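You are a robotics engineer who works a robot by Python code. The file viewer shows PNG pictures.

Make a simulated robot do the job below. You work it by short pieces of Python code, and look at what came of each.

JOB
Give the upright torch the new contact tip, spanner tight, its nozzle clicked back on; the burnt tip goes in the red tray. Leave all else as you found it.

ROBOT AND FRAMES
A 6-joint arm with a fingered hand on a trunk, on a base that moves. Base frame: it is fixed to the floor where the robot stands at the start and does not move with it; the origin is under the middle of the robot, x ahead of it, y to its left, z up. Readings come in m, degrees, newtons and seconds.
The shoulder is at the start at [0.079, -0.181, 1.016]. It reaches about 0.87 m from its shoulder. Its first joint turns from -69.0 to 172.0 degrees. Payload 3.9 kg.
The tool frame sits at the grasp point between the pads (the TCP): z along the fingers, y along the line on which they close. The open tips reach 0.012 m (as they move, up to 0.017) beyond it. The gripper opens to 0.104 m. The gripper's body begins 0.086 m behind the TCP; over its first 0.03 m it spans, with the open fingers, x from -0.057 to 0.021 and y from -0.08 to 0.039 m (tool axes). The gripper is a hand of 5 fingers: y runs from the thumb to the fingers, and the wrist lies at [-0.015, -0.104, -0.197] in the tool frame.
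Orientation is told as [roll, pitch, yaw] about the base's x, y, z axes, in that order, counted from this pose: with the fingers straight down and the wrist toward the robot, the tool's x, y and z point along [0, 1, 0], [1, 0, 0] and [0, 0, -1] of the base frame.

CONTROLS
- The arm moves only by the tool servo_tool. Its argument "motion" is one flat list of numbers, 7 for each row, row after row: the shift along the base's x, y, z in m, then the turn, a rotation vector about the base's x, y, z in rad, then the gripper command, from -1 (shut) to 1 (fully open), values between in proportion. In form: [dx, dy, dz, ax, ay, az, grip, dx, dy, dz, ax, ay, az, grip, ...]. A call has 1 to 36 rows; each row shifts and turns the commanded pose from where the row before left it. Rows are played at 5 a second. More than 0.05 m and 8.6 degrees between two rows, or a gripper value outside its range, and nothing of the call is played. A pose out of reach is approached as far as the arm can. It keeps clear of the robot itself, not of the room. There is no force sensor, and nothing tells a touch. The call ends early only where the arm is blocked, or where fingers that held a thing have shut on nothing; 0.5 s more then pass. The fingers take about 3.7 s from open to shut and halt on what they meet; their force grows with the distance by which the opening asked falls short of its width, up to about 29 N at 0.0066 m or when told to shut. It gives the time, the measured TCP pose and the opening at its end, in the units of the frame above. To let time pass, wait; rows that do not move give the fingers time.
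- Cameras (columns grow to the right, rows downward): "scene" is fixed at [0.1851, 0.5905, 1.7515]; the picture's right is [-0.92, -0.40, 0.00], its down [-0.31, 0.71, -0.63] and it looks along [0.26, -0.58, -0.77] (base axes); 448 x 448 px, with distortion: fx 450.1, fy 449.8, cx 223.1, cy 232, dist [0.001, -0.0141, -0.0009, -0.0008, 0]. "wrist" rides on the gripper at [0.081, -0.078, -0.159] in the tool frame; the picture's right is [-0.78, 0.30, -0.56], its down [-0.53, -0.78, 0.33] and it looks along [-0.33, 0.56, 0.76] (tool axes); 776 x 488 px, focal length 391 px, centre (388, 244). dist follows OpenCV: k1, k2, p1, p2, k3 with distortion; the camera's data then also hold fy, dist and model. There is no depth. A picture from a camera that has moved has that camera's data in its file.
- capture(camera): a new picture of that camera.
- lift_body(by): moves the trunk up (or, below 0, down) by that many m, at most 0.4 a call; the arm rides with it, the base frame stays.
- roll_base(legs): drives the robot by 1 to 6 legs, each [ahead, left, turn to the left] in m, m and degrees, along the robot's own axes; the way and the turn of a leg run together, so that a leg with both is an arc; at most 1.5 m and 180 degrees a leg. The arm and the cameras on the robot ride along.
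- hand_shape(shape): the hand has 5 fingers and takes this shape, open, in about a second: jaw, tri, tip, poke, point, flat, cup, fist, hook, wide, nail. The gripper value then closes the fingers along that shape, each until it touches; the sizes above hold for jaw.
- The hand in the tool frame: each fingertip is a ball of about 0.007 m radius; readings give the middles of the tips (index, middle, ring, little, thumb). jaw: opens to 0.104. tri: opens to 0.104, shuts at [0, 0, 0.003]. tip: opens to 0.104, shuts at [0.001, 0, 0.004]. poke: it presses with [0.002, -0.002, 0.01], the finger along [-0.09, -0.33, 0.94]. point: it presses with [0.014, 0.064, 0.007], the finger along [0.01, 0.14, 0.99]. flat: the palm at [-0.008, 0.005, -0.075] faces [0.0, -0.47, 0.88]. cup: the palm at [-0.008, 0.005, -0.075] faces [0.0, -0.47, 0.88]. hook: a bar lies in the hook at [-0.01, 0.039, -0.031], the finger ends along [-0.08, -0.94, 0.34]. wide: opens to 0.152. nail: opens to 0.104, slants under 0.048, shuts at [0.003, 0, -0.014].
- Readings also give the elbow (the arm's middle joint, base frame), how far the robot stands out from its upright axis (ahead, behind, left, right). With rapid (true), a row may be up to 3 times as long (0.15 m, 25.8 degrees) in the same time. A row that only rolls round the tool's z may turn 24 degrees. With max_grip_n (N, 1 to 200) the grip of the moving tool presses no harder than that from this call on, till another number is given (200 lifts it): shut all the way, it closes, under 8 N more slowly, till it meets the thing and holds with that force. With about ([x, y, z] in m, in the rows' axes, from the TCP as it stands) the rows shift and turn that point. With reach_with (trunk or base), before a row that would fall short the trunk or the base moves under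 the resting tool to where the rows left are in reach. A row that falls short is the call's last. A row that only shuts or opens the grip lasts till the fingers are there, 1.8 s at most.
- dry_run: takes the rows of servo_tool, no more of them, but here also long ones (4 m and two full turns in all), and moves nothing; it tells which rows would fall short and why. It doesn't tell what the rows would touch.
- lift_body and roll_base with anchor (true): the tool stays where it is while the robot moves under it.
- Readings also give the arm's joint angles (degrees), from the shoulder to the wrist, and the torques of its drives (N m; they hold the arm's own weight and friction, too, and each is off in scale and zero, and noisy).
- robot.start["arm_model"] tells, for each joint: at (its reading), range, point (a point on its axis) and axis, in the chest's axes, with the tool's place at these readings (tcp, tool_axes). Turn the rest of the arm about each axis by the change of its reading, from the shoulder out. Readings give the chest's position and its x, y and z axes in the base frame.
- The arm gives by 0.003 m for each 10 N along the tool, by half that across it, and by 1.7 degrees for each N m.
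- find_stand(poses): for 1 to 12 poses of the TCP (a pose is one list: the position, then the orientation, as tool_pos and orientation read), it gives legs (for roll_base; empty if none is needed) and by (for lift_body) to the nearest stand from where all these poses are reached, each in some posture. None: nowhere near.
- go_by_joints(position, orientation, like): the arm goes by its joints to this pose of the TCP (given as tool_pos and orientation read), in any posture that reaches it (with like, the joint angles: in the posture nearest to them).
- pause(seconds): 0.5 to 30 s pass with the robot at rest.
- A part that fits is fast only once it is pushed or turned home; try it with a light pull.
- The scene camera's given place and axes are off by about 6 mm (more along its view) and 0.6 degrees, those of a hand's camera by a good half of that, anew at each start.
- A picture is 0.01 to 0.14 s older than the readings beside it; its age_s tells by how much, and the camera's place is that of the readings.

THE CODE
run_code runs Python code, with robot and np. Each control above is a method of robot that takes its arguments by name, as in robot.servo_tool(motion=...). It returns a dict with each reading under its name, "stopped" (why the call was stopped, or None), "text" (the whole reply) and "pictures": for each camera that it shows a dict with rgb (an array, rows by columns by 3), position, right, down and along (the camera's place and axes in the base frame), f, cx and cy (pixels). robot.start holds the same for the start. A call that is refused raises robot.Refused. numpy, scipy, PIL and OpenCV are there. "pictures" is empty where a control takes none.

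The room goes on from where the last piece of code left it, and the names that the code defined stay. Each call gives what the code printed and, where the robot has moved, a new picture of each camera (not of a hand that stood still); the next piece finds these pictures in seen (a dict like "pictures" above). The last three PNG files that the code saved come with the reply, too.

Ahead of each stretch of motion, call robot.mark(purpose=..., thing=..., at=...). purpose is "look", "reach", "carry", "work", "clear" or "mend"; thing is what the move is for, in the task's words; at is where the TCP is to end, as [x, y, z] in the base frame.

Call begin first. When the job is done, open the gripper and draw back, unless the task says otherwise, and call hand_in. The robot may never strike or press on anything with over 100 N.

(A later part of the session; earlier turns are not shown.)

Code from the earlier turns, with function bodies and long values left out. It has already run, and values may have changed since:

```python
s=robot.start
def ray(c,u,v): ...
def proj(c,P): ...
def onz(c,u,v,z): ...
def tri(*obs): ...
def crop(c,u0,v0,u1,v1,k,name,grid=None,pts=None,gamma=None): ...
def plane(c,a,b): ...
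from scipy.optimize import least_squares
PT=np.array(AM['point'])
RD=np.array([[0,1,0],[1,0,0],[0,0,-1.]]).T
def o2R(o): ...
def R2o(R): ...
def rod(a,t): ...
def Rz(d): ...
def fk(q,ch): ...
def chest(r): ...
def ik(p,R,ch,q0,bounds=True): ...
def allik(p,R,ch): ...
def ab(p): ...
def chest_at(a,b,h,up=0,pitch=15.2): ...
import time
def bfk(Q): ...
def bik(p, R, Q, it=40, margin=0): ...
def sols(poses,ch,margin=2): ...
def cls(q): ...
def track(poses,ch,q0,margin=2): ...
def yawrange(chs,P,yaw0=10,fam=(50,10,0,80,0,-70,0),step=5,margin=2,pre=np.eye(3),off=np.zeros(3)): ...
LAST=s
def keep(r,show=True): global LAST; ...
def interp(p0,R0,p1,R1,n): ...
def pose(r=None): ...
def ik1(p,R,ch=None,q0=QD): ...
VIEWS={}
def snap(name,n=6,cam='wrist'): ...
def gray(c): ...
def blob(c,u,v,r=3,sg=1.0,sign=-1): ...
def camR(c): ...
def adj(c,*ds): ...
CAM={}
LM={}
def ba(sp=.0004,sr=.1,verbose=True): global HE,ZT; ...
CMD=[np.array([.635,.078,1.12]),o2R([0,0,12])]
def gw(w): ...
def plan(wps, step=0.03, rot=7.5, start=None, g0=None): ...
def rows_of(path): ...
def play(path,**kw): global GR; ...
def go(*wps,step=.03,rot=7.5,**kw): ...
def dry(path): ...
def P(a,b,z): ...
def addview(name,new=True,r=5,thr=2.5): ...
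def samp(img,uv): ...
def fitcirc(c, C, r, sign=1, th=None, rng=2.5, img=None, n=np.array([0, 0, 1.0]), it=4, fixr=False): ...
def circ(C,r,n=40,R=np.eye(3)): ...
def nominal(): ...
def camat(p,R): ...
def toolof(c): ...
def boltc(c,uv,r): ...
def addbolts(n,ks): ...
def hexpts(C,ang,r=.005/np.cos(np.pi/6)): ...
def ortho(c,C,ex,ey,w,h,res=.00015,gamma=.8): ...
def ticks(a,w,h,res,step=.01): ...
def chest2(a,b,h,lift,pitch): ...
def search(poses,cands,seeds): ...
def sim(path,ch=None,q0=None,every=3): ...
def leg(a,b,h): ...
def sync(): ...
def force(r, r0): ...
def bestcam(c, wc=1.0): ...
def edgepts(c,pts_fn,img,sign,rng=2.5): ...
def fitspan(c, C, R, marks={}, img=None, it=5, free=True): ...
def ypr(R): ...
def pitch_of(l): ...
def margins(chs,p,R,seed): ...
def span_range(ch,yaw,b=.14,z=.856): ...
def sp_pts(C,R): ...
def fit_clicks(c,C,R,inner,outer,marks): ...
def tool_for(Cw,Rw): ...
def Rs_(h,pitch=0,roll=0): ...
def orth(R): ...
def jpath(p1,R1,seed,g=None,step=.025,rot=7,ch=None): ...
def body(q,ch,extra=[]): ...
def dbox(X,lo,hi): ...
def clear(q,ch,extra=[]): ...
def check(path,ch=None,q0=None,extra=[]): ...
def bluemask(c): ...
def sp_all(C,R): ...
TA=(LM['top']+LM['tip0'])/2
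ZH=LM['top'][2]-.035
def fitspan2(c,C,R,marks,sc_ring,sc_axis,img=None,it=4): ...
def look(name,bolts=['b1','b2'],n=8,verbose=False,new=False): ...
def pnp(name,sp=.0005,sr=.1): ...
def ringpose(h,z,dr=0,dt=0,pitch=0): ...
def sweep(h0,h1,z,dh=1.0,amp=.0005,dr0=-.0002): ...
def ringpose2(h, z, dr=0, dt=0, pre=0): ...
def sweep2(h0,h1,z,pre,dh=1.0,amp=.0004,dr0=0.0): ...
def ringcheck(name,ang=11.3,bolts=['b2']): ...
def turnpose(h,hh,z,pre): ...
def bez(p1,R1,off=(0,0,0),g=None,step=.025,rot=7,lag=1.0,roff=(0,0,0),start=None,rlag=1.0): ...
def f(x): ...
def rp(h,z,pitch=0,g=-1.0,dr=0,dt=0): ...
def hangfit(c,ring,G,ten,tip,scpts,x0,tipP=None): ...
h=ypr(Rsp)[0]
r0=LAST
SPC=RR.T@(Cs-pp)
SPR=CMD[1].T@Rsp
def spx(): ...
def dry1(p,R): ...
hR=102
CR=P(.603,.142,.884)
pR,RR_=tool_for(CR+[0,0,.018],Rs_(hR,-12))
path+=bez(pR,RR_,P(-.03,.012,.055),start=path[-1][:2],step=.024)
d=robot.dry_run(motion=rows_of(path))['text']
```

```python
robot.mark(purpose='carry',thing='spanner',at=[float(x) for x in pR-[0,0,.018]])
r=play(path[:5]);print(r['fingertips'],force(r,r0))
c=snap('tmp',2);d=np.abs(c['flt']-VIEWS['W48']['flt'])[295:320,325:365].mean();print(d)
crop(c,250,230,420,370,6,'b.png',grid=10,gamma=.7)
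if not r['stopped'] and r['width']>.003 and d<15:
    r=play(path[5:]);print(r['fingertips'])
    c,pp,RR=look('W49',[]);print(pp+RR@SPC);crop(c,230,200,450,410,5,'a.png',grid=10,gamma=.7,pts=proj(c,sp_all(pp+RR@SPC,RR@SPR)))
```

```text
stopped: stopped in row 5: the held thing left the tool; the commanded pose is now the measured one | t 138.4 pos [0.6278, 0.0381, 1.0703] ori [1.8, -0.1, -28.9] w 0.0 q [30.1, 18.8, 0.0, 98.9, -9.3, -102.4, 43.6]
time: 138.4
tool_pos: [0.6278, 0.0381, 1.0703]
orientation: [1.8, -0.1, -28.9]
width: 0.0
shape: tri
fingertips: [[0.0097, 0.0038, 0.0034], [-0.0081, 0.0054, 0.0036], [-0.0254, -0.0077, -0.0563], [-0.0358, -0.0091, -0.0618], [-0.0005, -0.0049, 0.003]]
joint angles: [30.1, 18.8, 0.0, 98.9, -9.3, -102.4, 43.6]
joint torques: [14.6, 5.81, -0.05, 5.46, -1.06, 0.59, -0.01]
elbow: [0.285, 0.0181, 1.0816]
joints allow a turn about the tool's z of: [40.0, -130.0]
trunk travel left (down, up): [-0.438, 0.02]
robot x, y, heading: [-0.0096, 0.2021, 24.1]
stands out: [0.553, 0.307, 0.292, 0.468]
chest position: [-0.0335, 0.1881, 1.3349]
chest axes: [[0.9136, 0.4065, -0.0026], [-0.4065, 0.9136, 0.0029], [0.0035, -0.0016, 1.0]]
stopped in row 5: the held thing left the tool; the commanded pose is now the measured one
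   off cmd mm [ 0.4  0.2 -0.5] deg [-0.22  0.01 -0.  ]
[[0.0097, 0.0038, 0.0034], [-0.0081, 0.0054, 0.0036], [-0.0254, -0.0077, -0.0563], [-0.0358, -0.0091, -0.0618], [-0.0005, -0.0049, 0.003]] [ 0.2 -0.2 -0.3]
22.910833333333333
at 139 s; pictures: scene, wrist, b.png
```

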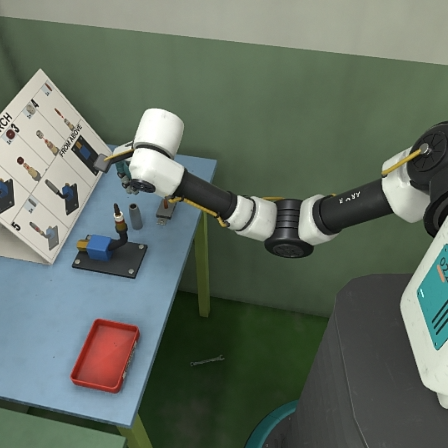

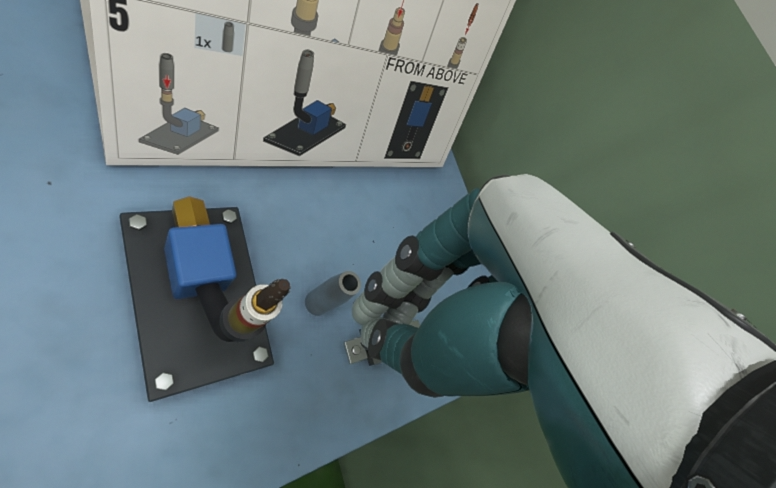

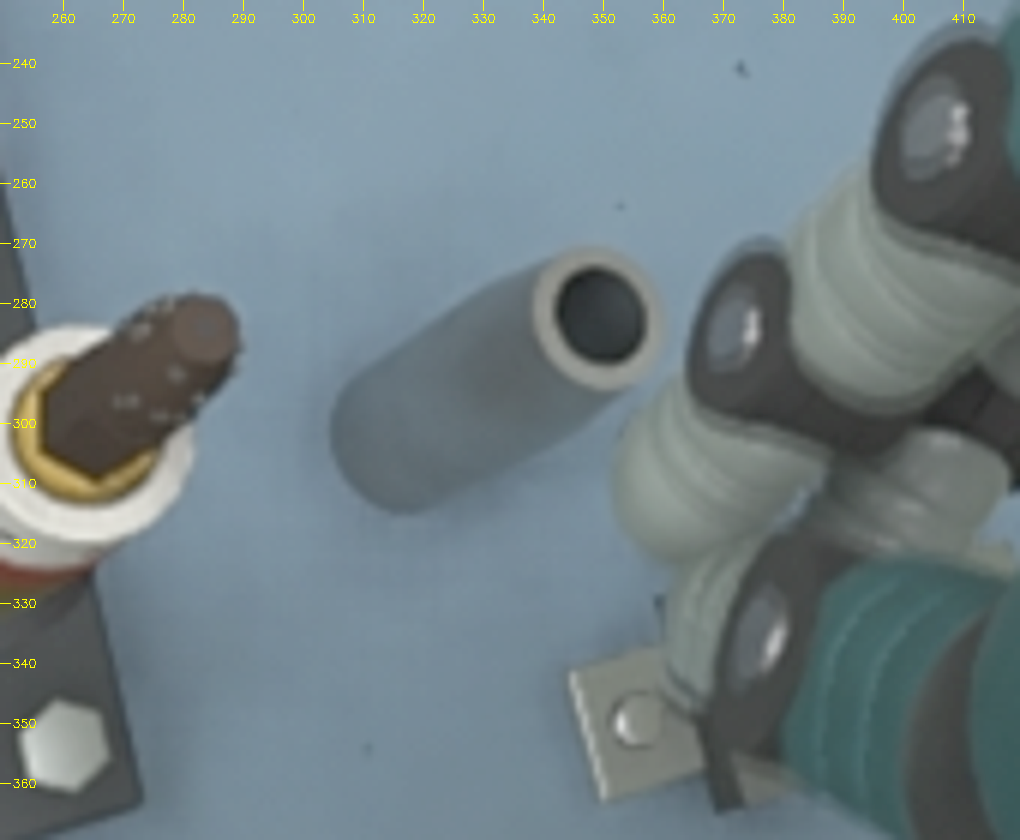

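```python
sync()
Sx=snap('tmp',10,cam='scene');crop(Sx,180,340,240,380,18,'a.png',grid=10,gamma=.6);crop(Sx,100,170,220,290,9,'b.png',grid=10,gamma=.8)
FL=onz(CAM['S'],208,360,.003);print(FL,ab(FL),onz(CAM['S'],193,363.5,.003),onz(CAM['S'],222,357,.003))
for z in [-.007,.01,.03,.05,.08,.12,.16]:
    out=[]
    for o_ in [(0,0,0),(0,0,90),(0,0,-90),(0,0,180),(0,25,0),(0,25,90),(0,25,-90)]:
        t=robot.find_stand(poses=[[float(FL[0]),float(FL[1]),z,*o_]]);out.append((t.get('legs'),t.get('by')))
    print(z,out)
```

```text
[ 0.537  -0.0929  0.003 ] [ 0.506  -0.2026  0.003 ] [ 0.5866 -0.0551  0.003 ] [ 0.4898 -0.1275  0.003 ]
-0.007 [(None, None), (None, None), (None, None), (None, None), (None, None), (None, None), (None, None)]
0.01 [(None, None), (None, None), (None, None), (None, None), (None, None), (None, None), (None, None)]
0.03 [(None, None), (None, None), (None, None), (None, None), (None, None), (None, None), (None, None)]
0.05 [(None, None), (None, None), (None, None), (None, None), (None, None), (None, None), (None, None)]
0.08 [(None, None), (None, None), (None, None), (None, None), ([[0.15, -0.15, 0.0]], -0.4), ([[0.15, -0.225, 0.0]], -0.4), ([[0.225, -0.15, 0.0]], -0.4)]
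0.12 [([[0.075, -0.225, 0.0]], -0.4), ([[0.075, -0.3, 0.0]], -0.4), ([[0.225, -0.15, 0.0]], -0.4), ([[0.15, -0.225, 0.0], [0.0, 0.0, 15.0]], -0.4), ([[0.225, -0.15, 0.0]], -0.4), ([[0.15, -0.225, 0.0]], -0.4), ([[0.225, -0.15, 0.0]], -0.4)]
0.16 [([[0.15, -0.225, 0.0]], -0.4), ([[0.075, -0.375, 0.0]], -0.4), ([[0.225, -0.15, 0.0]], -0.4), ([[0.225, -0.15, 0.0]], -0.4), ([[0.225, -0.15, 0.0]], -0.4), ([[0.15, -0.225, 0.0]], -0.4), ([[0.225, -0.15, 0.0]], -0.4)]
at 139 s; pictures: scene, wrist, a.png, b.png
```

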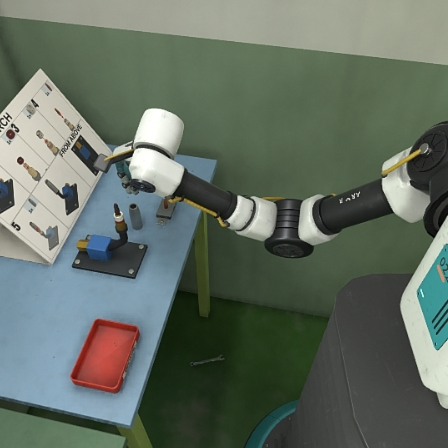

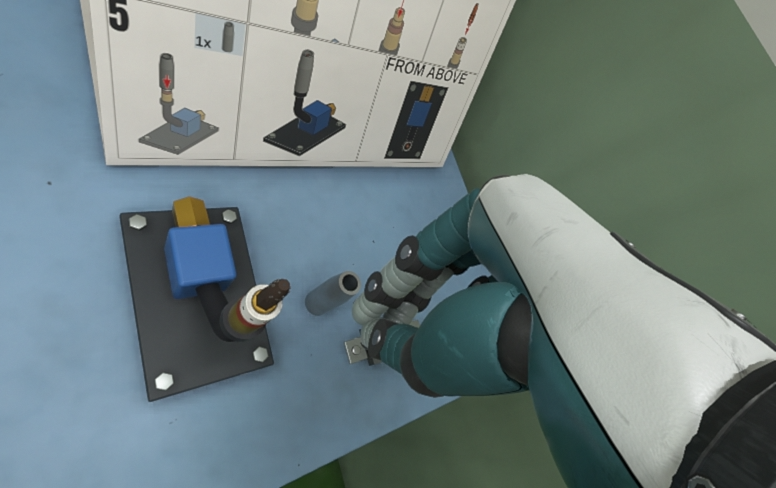

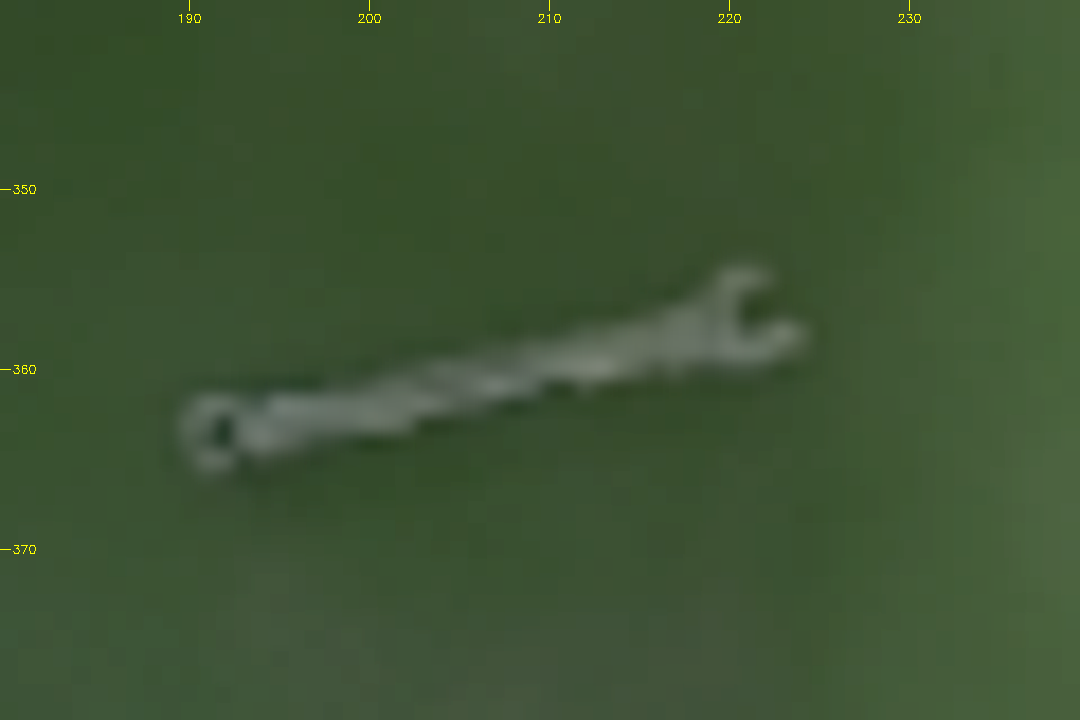

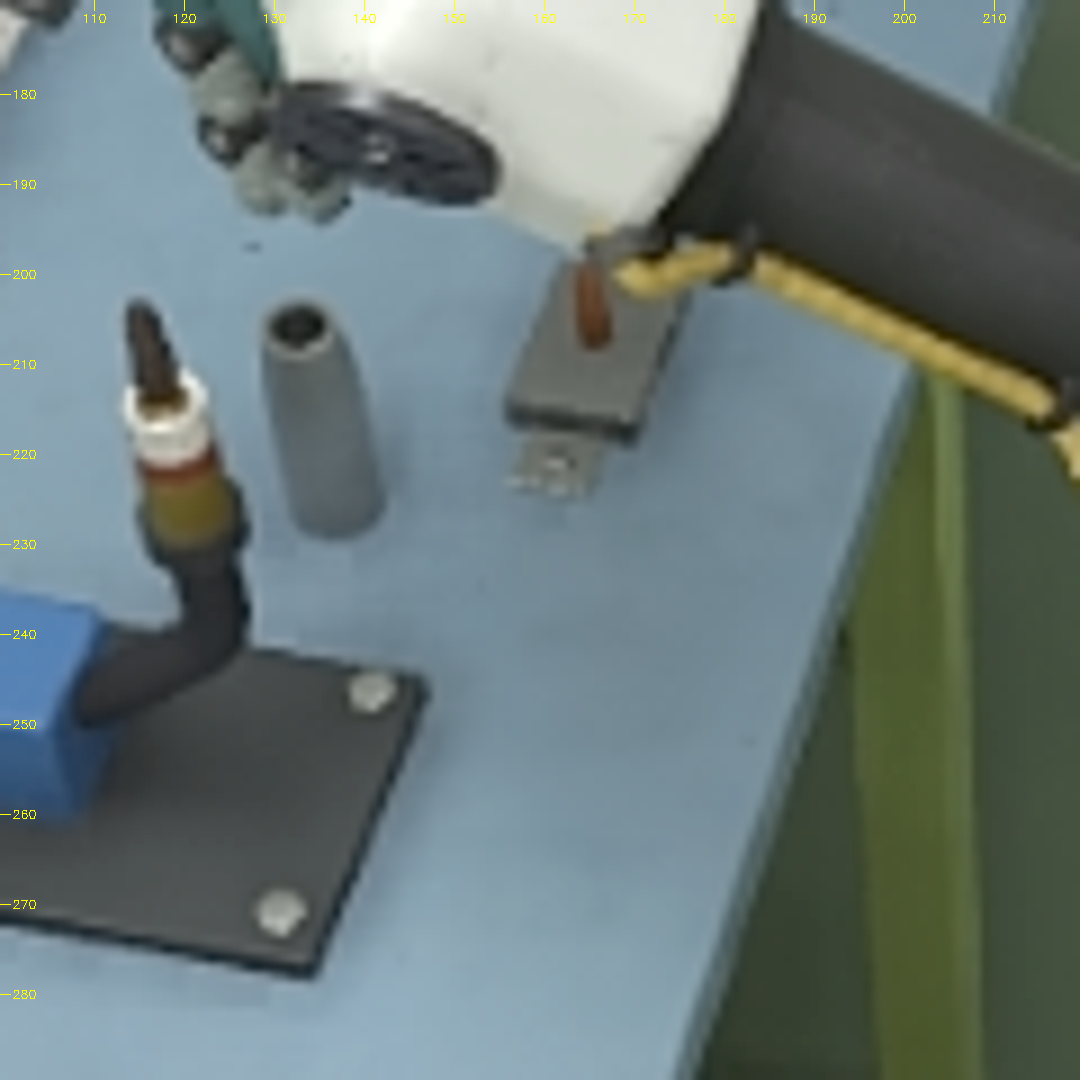

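```python
chL=chest2(0,0,0,-.438,pitch_of(-.438));print(chL[0],pitch_of(-.438))
rng=np.random.default_rng(0)
Q=np.zeros((200000,7));Q[:,0]=rng.uniform(-10,60,len(Q));Q[:,1]=rng.uniform(-10,35,len(Q));Q[:,3]=rng.uniform(2,15,len(Q));Q[:,4]=rng.uniform(-164,164,len(Q))
a,b,Pp,A=bfk(Q);Wr=Pp[:,4]@chL[1].T+chL[0];Sh=Pp[0,1]@chL[1].T+chL[0];print(Sh,np.linalg.norm(Wr-Sh,axis=1).max())
rad=np.linalg.norm(Wr[:,:2],axis=1)
for r_ in [.26,.3,.33,.36,.39,.42]:
    m=np.abs(rad-r_)<.005;i=np.argmin(np.where(m,Wr[:,2],9));print(r_,Wr[i],Q[i].round(0))
```

```text
[ 0.0938 -0.001   0.8689] 25.974
[ 0.1298 -0.1786  0.8532] 0.6476957997390695
0.26 [ 0.1595 -0.2015  0.207 ] [ 27.   3.   0.  15. 107.   0.   0.]
0.3 [ 0.1958 -0.2229  0.2107] [30.  4.  0. 14. 96.  0.  0.]
0.33 [ 0.212  -0.2516  0.215 ] [32.  6.  0. 15. 91.  0.  0.]
0.36 [ 0.207  -0.2894  0.22  ] [31.  9.  0. 15. 79.  0.  0.]
0.39 [ 0.2202 -0.3159  0.2281] [32.  9.  0. 15. 58.  0.  0.]
0.42 [ 0.2641 -0.3203  0.2368] [38. 12.  0. 13. 80.  0.  0.]
at 139 s; pictures: none, as the robot has not moved
```

```python
for n in ['W2','W12','W21']:
    rd=VIEWS[n]['read'];cp,cR=chest(rd);x,y,h_=rd['robot x, y, heading'];print(rd['trunk travel left (down, up)'],np.degrees(np.arcsin(-cR[2,0])).round(2),Rz(-h_)@(cp-[x,y,0]))
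print(s['trunk travel left (down, up)'],np.degrees(np.arcsin(.262)),chest(s)[0]-[-.0029,.0013,0])
bx,by_,bh=LAST['robot x, y, heading']
def floorpose(rad,az,z,yaw,th):
    R=Rz(bh+yaw)@rod([0,1,0],np.radians(th))@RD
    w=np.array([bx,by_,0])+Rz(bh+az)@[rad,0,0];off=R@[-.015,-.104,-.197]
    return np.array([w[0]-off[0],w[1]-off[1],z]),R
t0=time.time()
for z in [.06,.05,.04,.03,.02,.01]:
    p_,R_=floorpose(.36,-52,z,-52,27)
    print(z,robot.find_stand(poses=[[*map(float,p_),*map(float,R2o(R_))]])['text'].replace('\n',' '),'|',robot.dry_run(motion=rows_of([(p_,R_,-1)]))['text'].split('\n')[0])
print(time.time()-t0)
```

```text
[-0.438, 0.019] 0.16 [-0.0277  0.0008  1.3353]
[-0.238, 0.219] 7.36 [ 0.007  -0.0074  1.1337]
[-0.216, 0.241] 8.94 [ 0.0163 -0.0072  1.1083]
[-0.138, 0.319] 15.188768223978116 [ 0.0431 -0.0054  1.026 ]
0.06 legs: None by: None | would fall short: row 1 (row 1: joint 3 at its end (1 is at the shoulder); short by 0.545 m and 14.0 degrees; no clear posture reaches the last pose from here; with reach_with the robot looks for a place from which the rows are in reach)
0.05 legs: None by: None | would fall short: row 1 (row 1: the arm is stretched; short by 0.556 m and 15.0 degrees; no clear posture reaches the last pose from here; with reach_with the robot looks for a place from which the rows are in reach)
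0.04 legs: None by: None | would fall short: row 1 (row 1: the arm is stretched; short by 0.567 m and 15.0 degrees; no clear posture reaches the last pose from here; with reach_with the robot looks for a place from which the rows are in reach)
0.03 legs: None by: None | would fall short: row 1 (row 1: joint 3 at its end (1 is at the shoulder); short by 0.577 m and 15.0 degrees; no clear posture reaches the last pose from here; with reach_with the robot looks for a place from which the rows are in reach)
0.02 legs: None by: None | would fall short: row 1 (row 1: the arm is stretched; short by 0.589 m and 15.0 degrees; no clear posture reaches the last pose from here; with reach_with the robot looks for a place from which the rows are in reach)
0.01 legs: None by: None | would fall short: row 1 (row 1: joint 3 at its end (1 is at the shoulder); short by 0.599 m and 15.0 degrees; no clear posture reaches the last pose from here; with reach_with the robot looks for a place from which the rows are in reach)
4.181422233581543
at 139 s; pictures: scene, wrist
```

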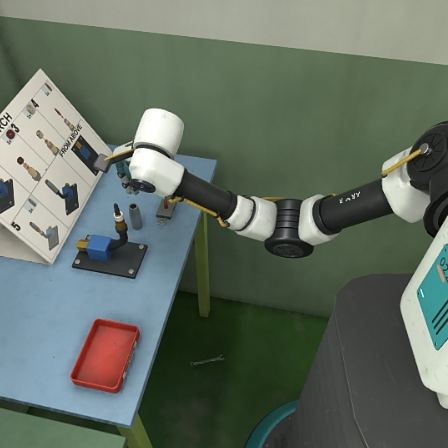

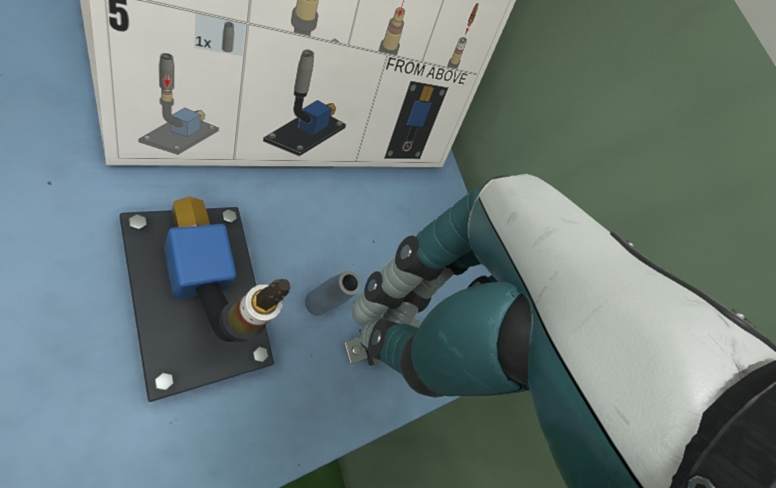

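```python
def stand_of(t):
    x,y,h_=bx,by_,bh
    for a,l,tn in t['legs']:
        d=Rz(h_+tn/2)@[a,l,0];x+=d[0];y+=d[1];h_+=tn
    return x,y,h_
res=[];t0=time.time()
for i in range(14):
    yaw=rng.uniform(-180,180);rad=rng.uniform(.3,.42);az=rng.uniform(-80,-30)
    lo,hi,best=.02,.10,None
    for k in range(5):
        z=(lo+hi)/2;p_,R_=floorpose(rad,az,z,yaw,27);t=robot.find_stand(poses=[[*map(float,p_),*map(float,R2o(R_))]])
        if t['legs'] is None: lo=z
        else: hi=z;best=(p_,R_,t)
    if best:
        p_,R_,t=best;x,y,h_=stand_of(t);pl=Rz(-h_)@(p_-[x,y,0]);Rl=Rz(-h_)@R_;w=pl+Rl@[-.015,-.104,-.197]
        c4=chest2(0,0,0,t['by'],pitch_of(t['by']));sh_=c4[0]+c4[1]@PT[1]
        print(round(hi,3),t['by'],'wrist',w.round(3),'rad',np.linalg.norm(w[:2]).round(3),'dist',np.linalg.norm(w-sh_).round(3),'yaw',round(yaw+bh-h_))
    if time.time()-t0>45: break
```

```text
0.065 -0.4 wrist [ 0.177 -0.301  0.288] rad 0.349 dist 0.626 yaw -148
0.06 -0.4 wrist [ 0.172 -0.286  0.283] rad 0.333 dist 0.628 yaw -151
0.06 -0.4 wrist [ 0.228 -0.239  0.283] rad 0.331 dist 0.629 yaw 45
0.065 -0.4 wrist [ 0.183 -0.307  0.288] rad 0.358 dist 0.628 yaw -166
0.062 -0.4 wrist [ 0.139 -0.308  0.285] rad 0.338 dist 0.628 yaw -126
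0.06 -0.4 wrist [ 0.191 -0.276  0.283] rad 0.336 dist 0.628 yaw 21
0.06 -0.4 wrist [ 0.165 -0.287  0.283] rad 0.331 dist 0.628 yaw 34
0.07 -0.4 wrist [ 0.227 -0.295  0.293] rad 0.372 dist 0.627 yaw 101
0.06 -0.4 wrist [ 0.187 -0.282  0.283] rad 0.339 dist 0.629 yaw 31
0.062 -0.4 wrist [ 0.188 -0.287  0.285] rad 0.343 dist 0.627 yaw -154
0.062 -0.4 wrist [ 0.187 -0.289  0.285] rad 0.344 dist 0.627 yaw -93
0.065 -0.4 wrist [ 0.178 -0.306  0.288] rad 0.354 dist 0.627 yaw -72
0.06 -0.4 wrist [ 0.187 -0.279  0.283] rad 0.336 dist 0.628 yaw -71
0.06 -0.4 wrist [ 0.195 -0.276  0.283] rad 0.338 dist 0.629 yaw 28
at 139 s; pictures: scene, wrist
```

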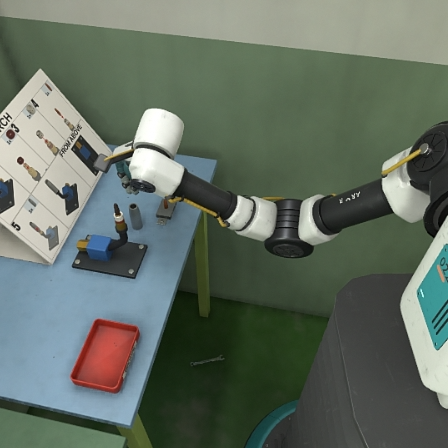

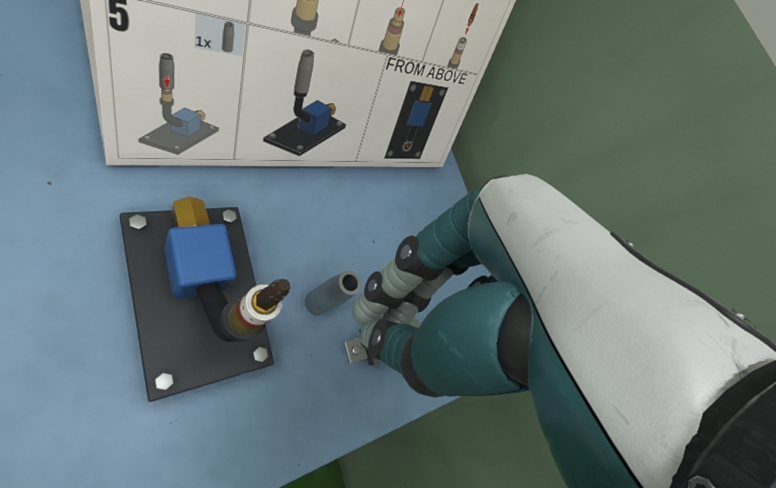

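```python
for rad,az in [(.3,-60),(.36,-50)]:
    lo,hi,best=2.05,2.25,None
    for k in range(7):
        z=(lo+hi)/2;p_,R_=floorpose(rad,az,z,0,-153);t=robot.find_stand(poses=[[*map(float,p_),*map(float,R2o(R_))]])
        if t['legs'] is None: hi=z
        else: lo=z;best=(p_,R_,t)
    if best:
        p_,R_,t=best;x,y,h_=stand_of(t);pl=Rz(-h_)@(p_-[x,y,0]);Rl=Rz(-h_)@R_;w=pl+Rl@[-.015,-.104,-.197]
        c4=chest2(0,0,0,t['by'],pitch_of(t['by']));sh_=c4[0]+c4[1]@PT[1]
        print(round(lo,3),t['by'],'wrist',w.round(3),'dist',np.linalg.norm(w-sh_).round(3))
crop(VIEWS['W26'],480,0,776,330,3,'a.png',grid=20,gamma=.6)
crop(VIEWS['W29'],480,0,776,330,3,'b.png',grid=20,gamma=.6)
crop(Sx,160,200,448,448,4,'c.png',grid=20,gamma=.6)
```

```text
2.177 0.0 wrist [ 0.    -0.185  1.954] dist 0.617
2.177 0.0 wrist [ 0.008 -0.15   1.954] dist 0.618
at 139 s; pictures: scene, wrist, a.png, b.png, c.png
```

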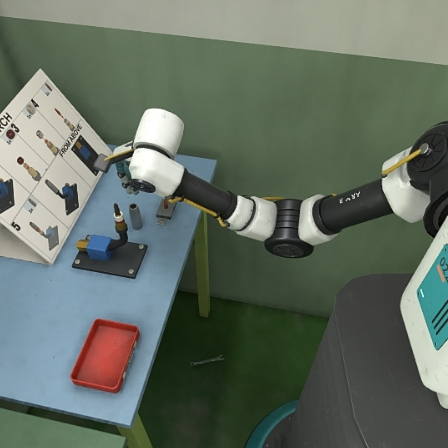

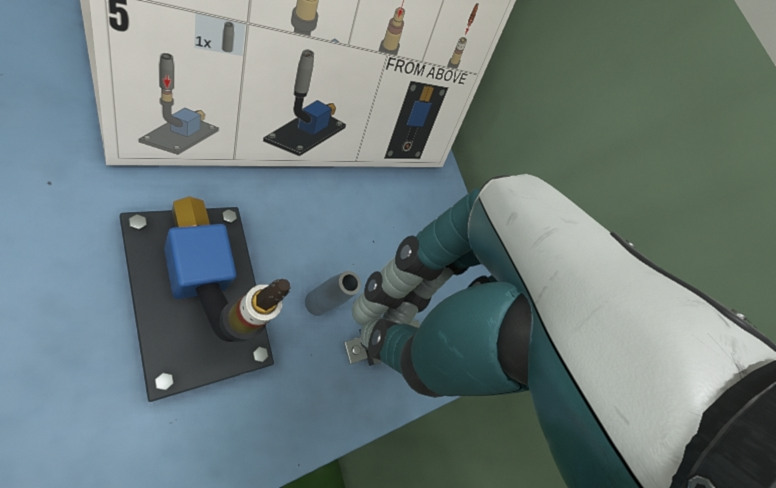

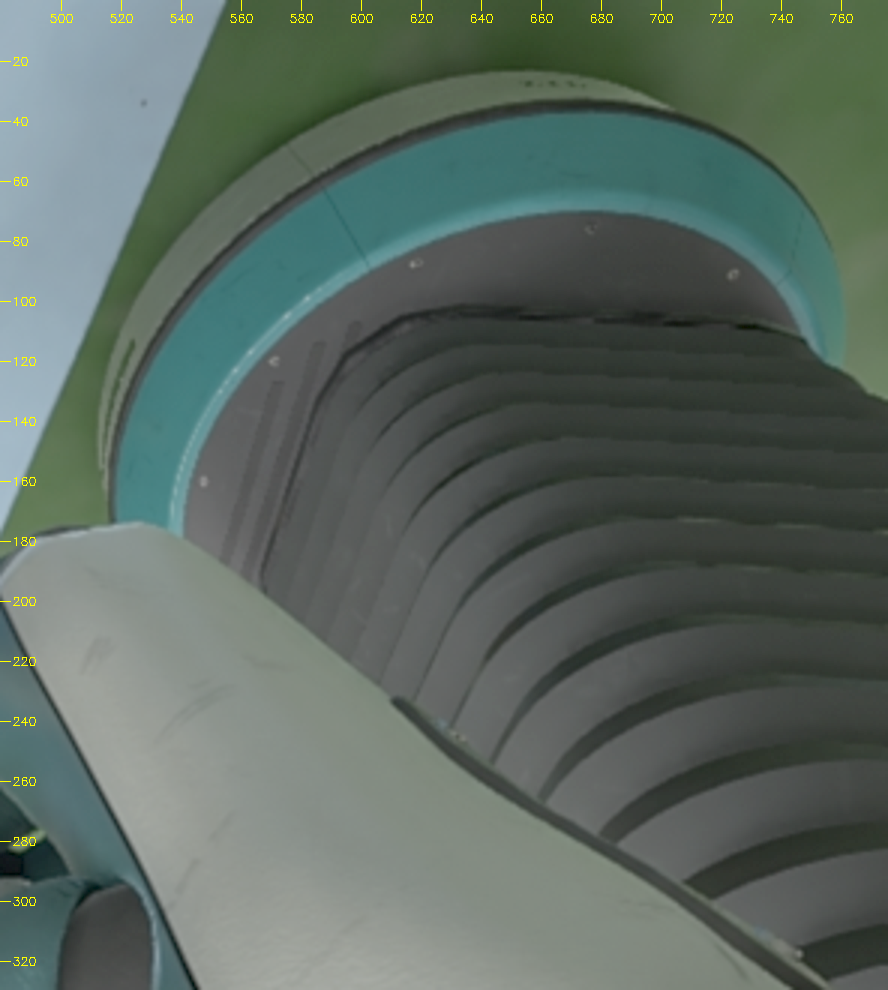

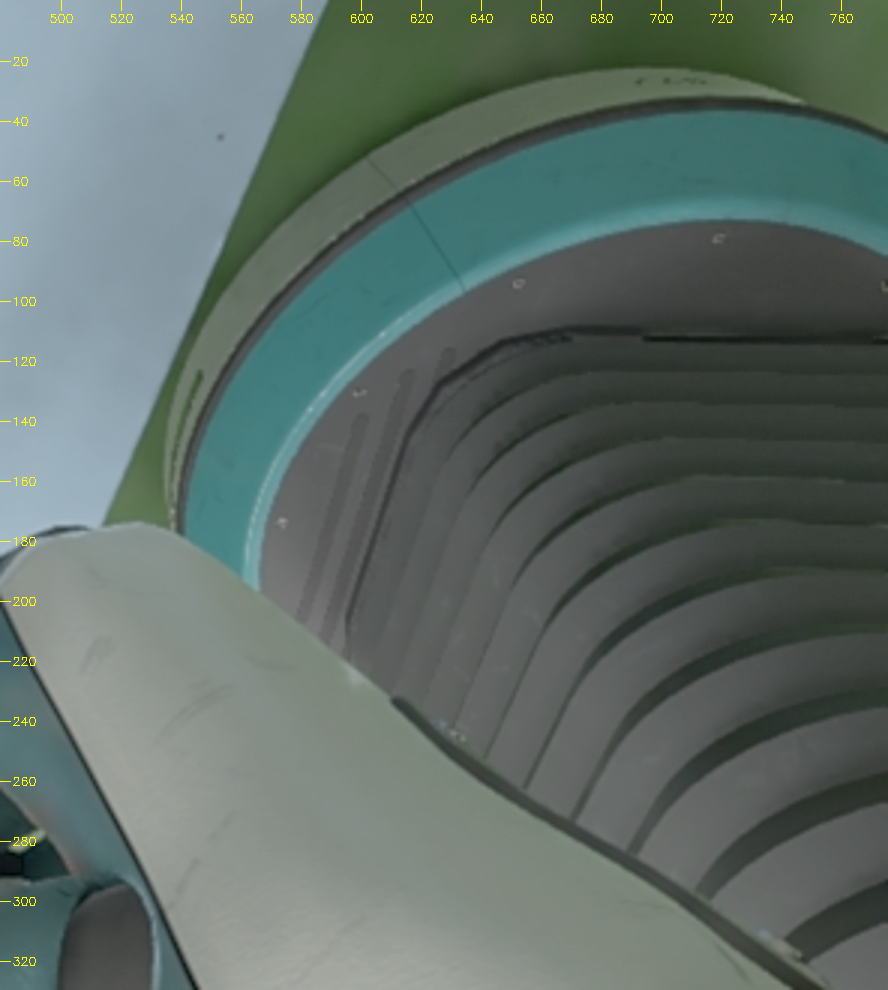

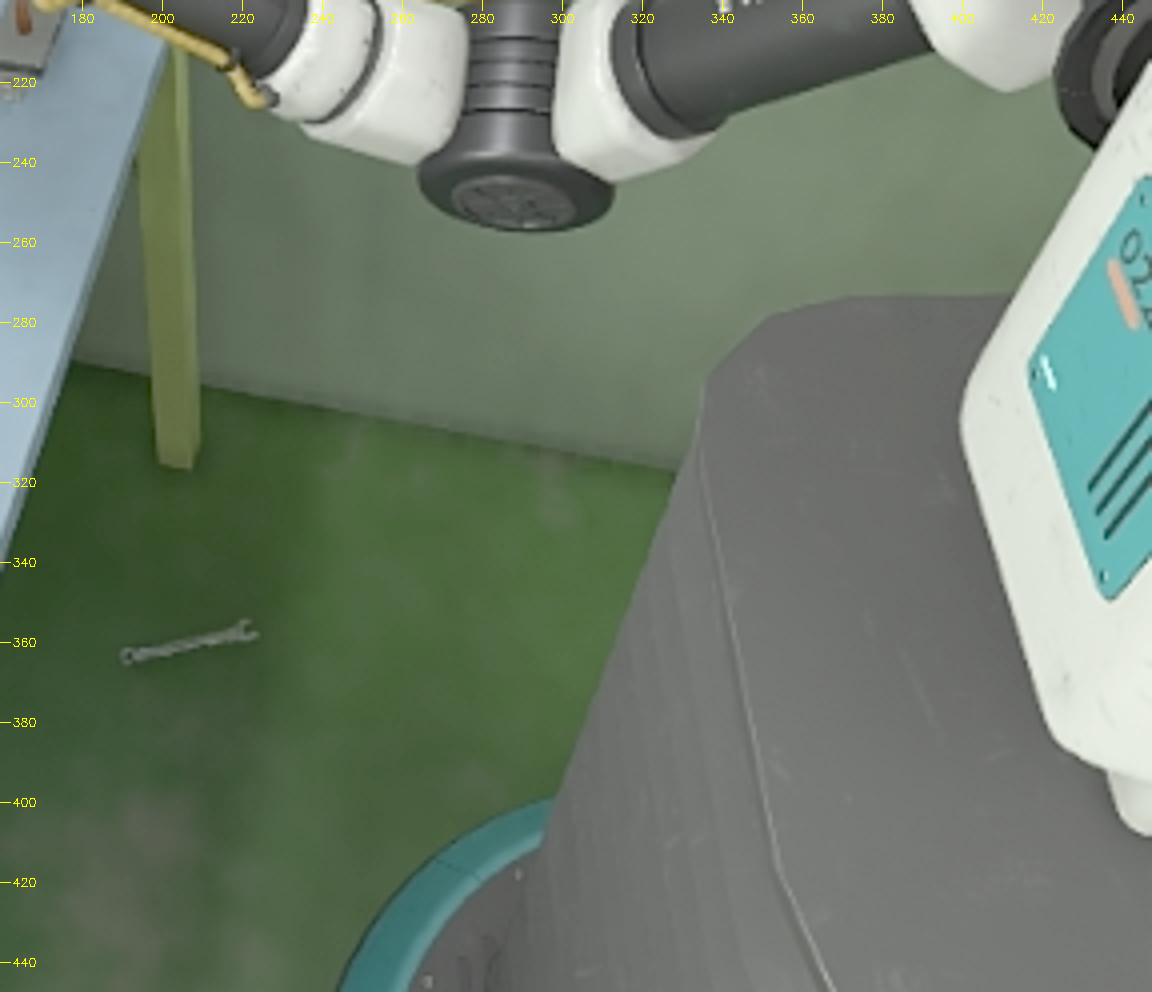

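```python
c,pp,RR=look('W49');CMD[0],CMD[1]=pp.copy(),o2R(LAST['orientation'])
def hexfit(c,pts,z,C=None):
    X=np.array([onz(c,*p,z)[:2] for p in pts])
    best=None
    for a0 in range(0,60,10):
        def f(x):
            H=hexpts([x[0],x[1],0],x[2],.0056)[:,:2];return np.ravel([H[np.argmin(np.linalg.norm(H-p,axis=1))]-p for p in X])
        o=least_squares(f,[*(TA if C is None else C)[:2],a0],x_scale=[.001,.001,5])
        if best is None or o.cost<best.cost: best=o
    return best.x[:2],best.x[2]%60,np.abs(best.fun).max()
print(hexfit(c,[(265.5,309.4),(256.8,303.6),(257.3,294.3),(274.3,305)],ZH))
GC=np.array([0.0002,.002,.0035])   # grip centre in tool for the tip
OFF=np.zeros(3)
def tp(yaw,z,g,C=None):
    R=o2R([0,0,yaw]);C=TA if C is None else C
    return (np.array([C[0],C[1],z])+OFF-R@GC,R,g)
check([tp(y,1.031,0) for y in range(-30,106,8)]);check([tp(y,1.031,0) for y in list(range(-30,-80,-8))+[-80]])
print(robot.dry_run(motion=rows_of([tp(y,1.031,0) for y in [-30,20,70,100,50,0,-50,-80]]))['text'])
robot.mark(purpose='reach',thing='burnt tip',at=[float(x) for x in tp(-31,1.031,0)[0]])
OP=gw(.028)
r=go((*tp(-31,1.066,OP),.012),(*tp(-31,1.0312,OP),.009))
c,pp,RR=look('W50');print(pp+RR@GC,r['fingertips'])
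crop(c,320,260,450,390,8,'a.png',grid=10,gamma=.7,pts=proj(c,np.r_[[LM['tip0']],circ([*TA[:2],ZH-.001],.01)]))
```

```text
W49 9 res 0.23 tool-cmd [-0.1  0.3  0.5]
(array([0.6511, 0.0788]), np.float64(56.199000169063595), np.float64(0.0003346629839821036))
rows 17 ik 0.0002 margin [ 94.  33.  48. 104.   8.  94.] {'torch': -0.024, 'block': 0.104, 'noz': 0.138, 'tray': 0.216, 'table': 0.172, 'wall': 0.301, 'board': 0.209}
rows 8 ik 0.0 margin [100.  28.  56. 129.   5.  83.] {'torch': -0.024, 'block': 0.105, 'noz': 0.135, 'tray': 0.221, 'table': 0.172, 'wall': 0.396, 'board': 0.224}
every row is in reach
fingertips at the last pose, as now bent (base frame): [[0.658, 0.079, 1.03], [0.642, 0.075, 1.031], [0.623, 0.083, 1.094], [0.612, 0.082, 1.1], [0.648, 0.086, 1.032]]
stopped: None | t 140.9 pos [0.6478, 0.0803, 1.0341] ori [0.2, 0.2, -31.0] w 0.0269 q [33.4, 10.2, 0.0, 86.9, -19.3, -95.5, 44.9]
   off cmd mm [-0.4  0.1 -0.6] deg [ 0.27  0.07 -0.  ]
W50 8 res 0.45 tool-cmd [-0.4  0.5 -0.3]
[0.6496 0.0799 1.0309] [[0.0092, 0.0208, 0.0044], [-0.0083, 0.0212, 0.0044], [-0.0238, -0.0071, -0.0548], [-0.0357, -0.0078, -0.0617], [-0.0003, -0.0216, 0.0028]]
at 141 s; pictures: scene, wrist, a.png
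```

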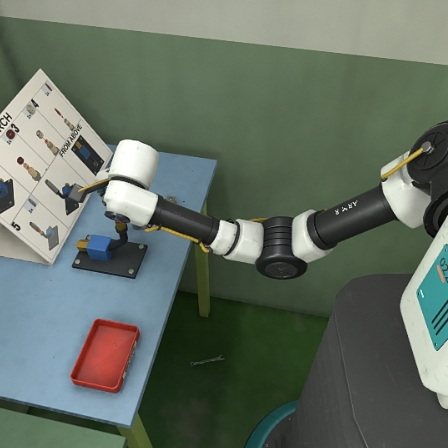

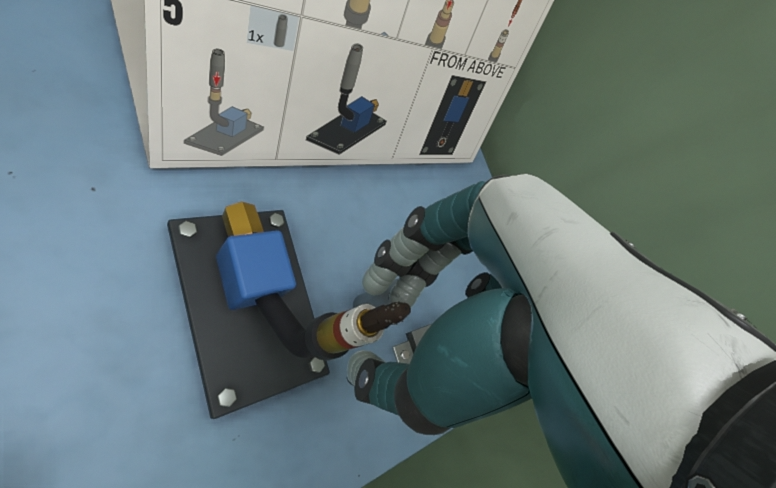

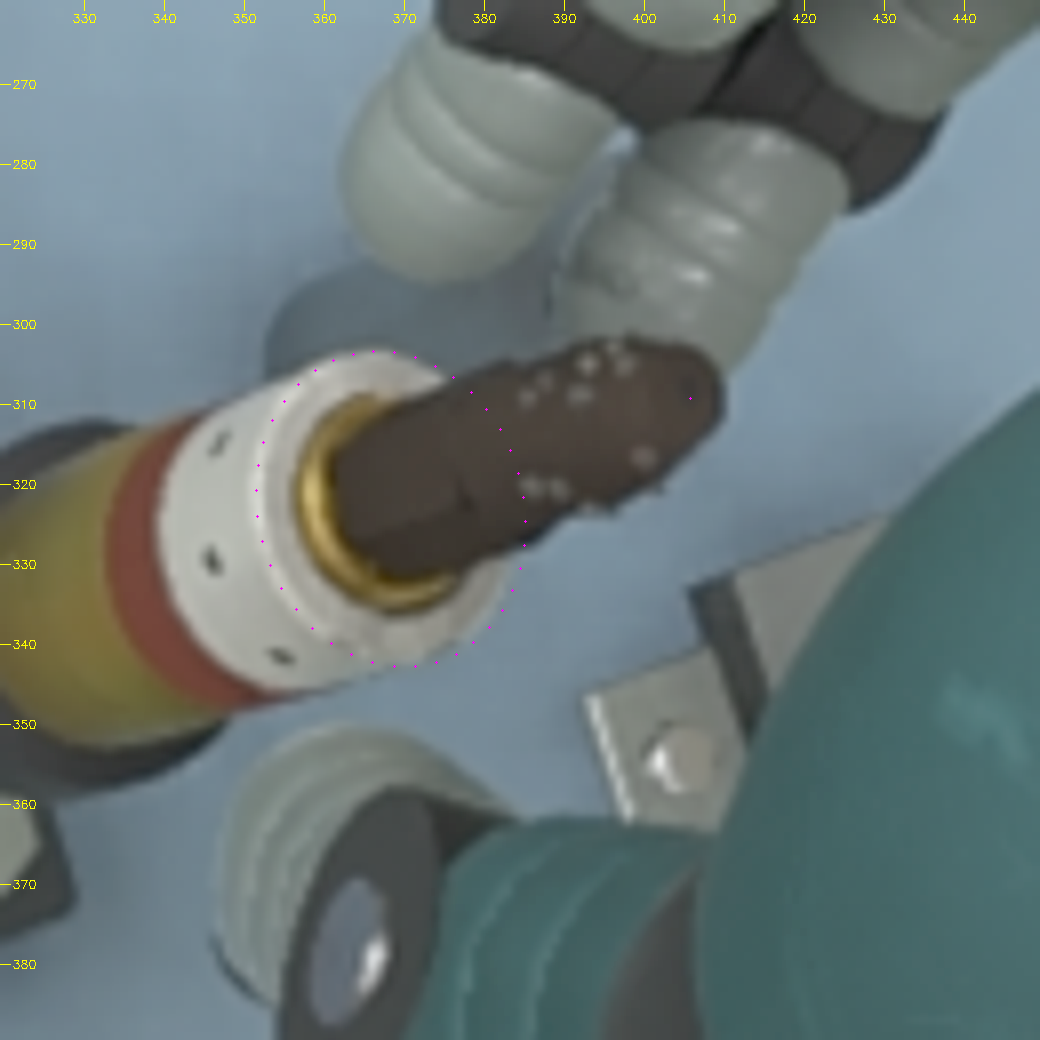

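```python
r0=LAST
r=play([tp(-33,1.032,OP),tp(-33,1.032,-1.0)],max_grip_n=10);print(r['fingertips'],force(r,r0))
c,pp,RR=look('W51');print(RR.T@(np.r_[TA[:2],1.032]-pp))
crop(c,320,260,450,390,8,'a.png',grid=10,gamma=.7,pts=proj(c,np.r_[[LM['tip0']],circ([*TA[:2],ZH-.001],.01)]))
```

```text
stopped: None | t 142.5 pos [0.6477, 0.0811, 1.035] ori [0.1, -0.2, -32.9] w 0.0 q [34.0, 9.5, 0.0, 86.2, -21.3, -96.0, 46.3]
   off cmd mm [-0.6  0.8 -0.5] deg [-0.02 -0.22  0.1 ]
[[0.0098, 0.0074, 0.0049], [-0.0096, 0.0087, 0.0033], [-0.0253, -0.0071, -0.0571], [-0.0363, -0.0087, -0.0642], [0.0, -0.0064, 0.003]] [1.7 0.  0.7]
W51 6 res 0.42 tool-cmd [-0.2  1.   0.4]
[-0.0006  0.0027  0.004 ]
at 142 s; pictures: scene, wrist, a.png
```

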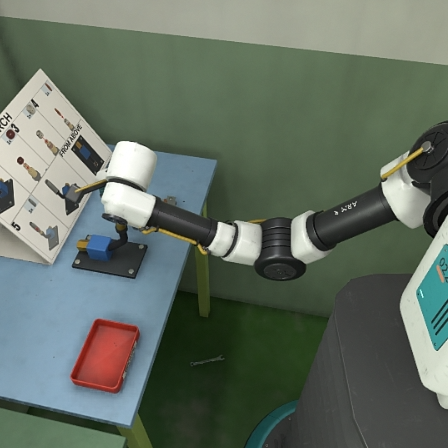

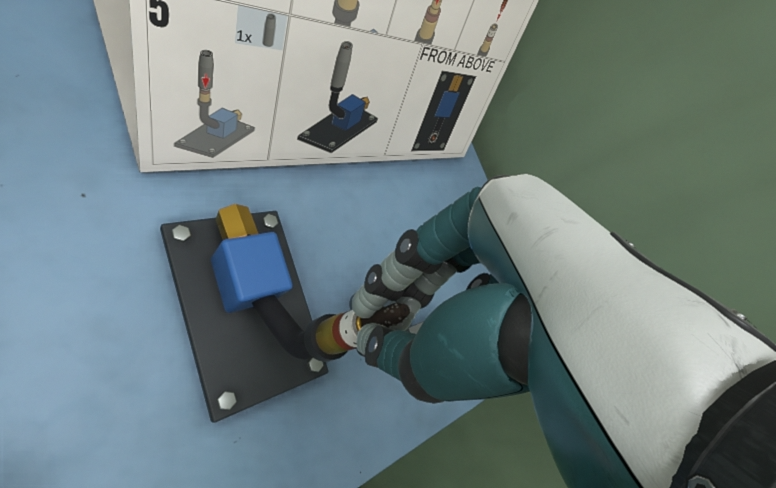

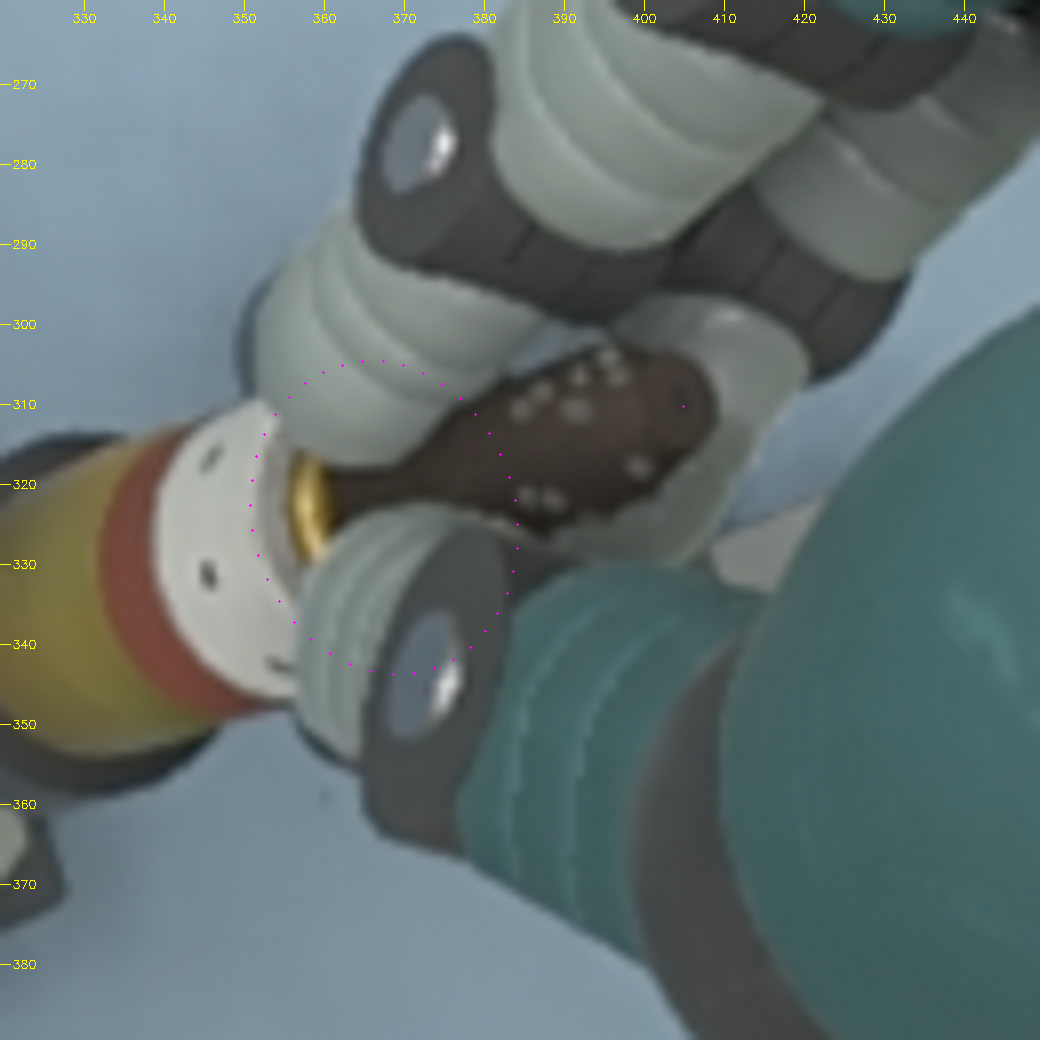

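```python
GC=np.array([0,.0023,.0035])
def stroke(y0,y1,z0,z1,g,d=8.2):
    n=int(np.ceil(abs(y1-y0)/d));return [tp(y0+(y1-y0)*i/n,z0+(z1-z0)*i/n,g) for i in range(1,n+1)]
robot.mark(purpose='work',thing='burnt tip',at=[float(x) for x in tp(100,1.0325,0)[0]])
r=play(stroke(-33,100,1.032,1.0326,-1.0));print(r['fingertips'],r['joint torques'])
c,pp,RR=look('W52');print(RR.T@(np.r_[TA[:2],1.032]-pp))
crop(c,320,260,450,390,8,'a.png',grid=10,gamma=.7,pts=proj(c,np.r_[[LM['tip0']],circ([*TA[:2],ZH-.001],.01)]))
```

```text
stopped: None | t 146.3 pos [0.6507, 0.0758, 1.0357] ori [-0.2, 0.0, 100.3] w 0.0 q [53.8, 28.8, 0.0, 55.4, 57.2, -108.9, -79.4]
   off cmd mm [ 0.3 -1.3 -0.4] deg [ 0.04 -0.2   0.3 ]
[[0.0107, 0.0049, 0.0052], [-0.0088, 0.0065, 0.0042], [-0.0253, -0.0042, -0.0657], [-0.0365, -0.0044, -0.071], [0.0006, -0.0083, 0.0024]] [17.13, 4.15, -0.06, 6.06, 0.58, -0.23, 0.07]
W52 10 res 0.44 tool-cmd [ 0.7  0.  -0.8]
[0.0007 0.0024 0.0034]
at 146 s; pictures: scene, wrist, a.png
```

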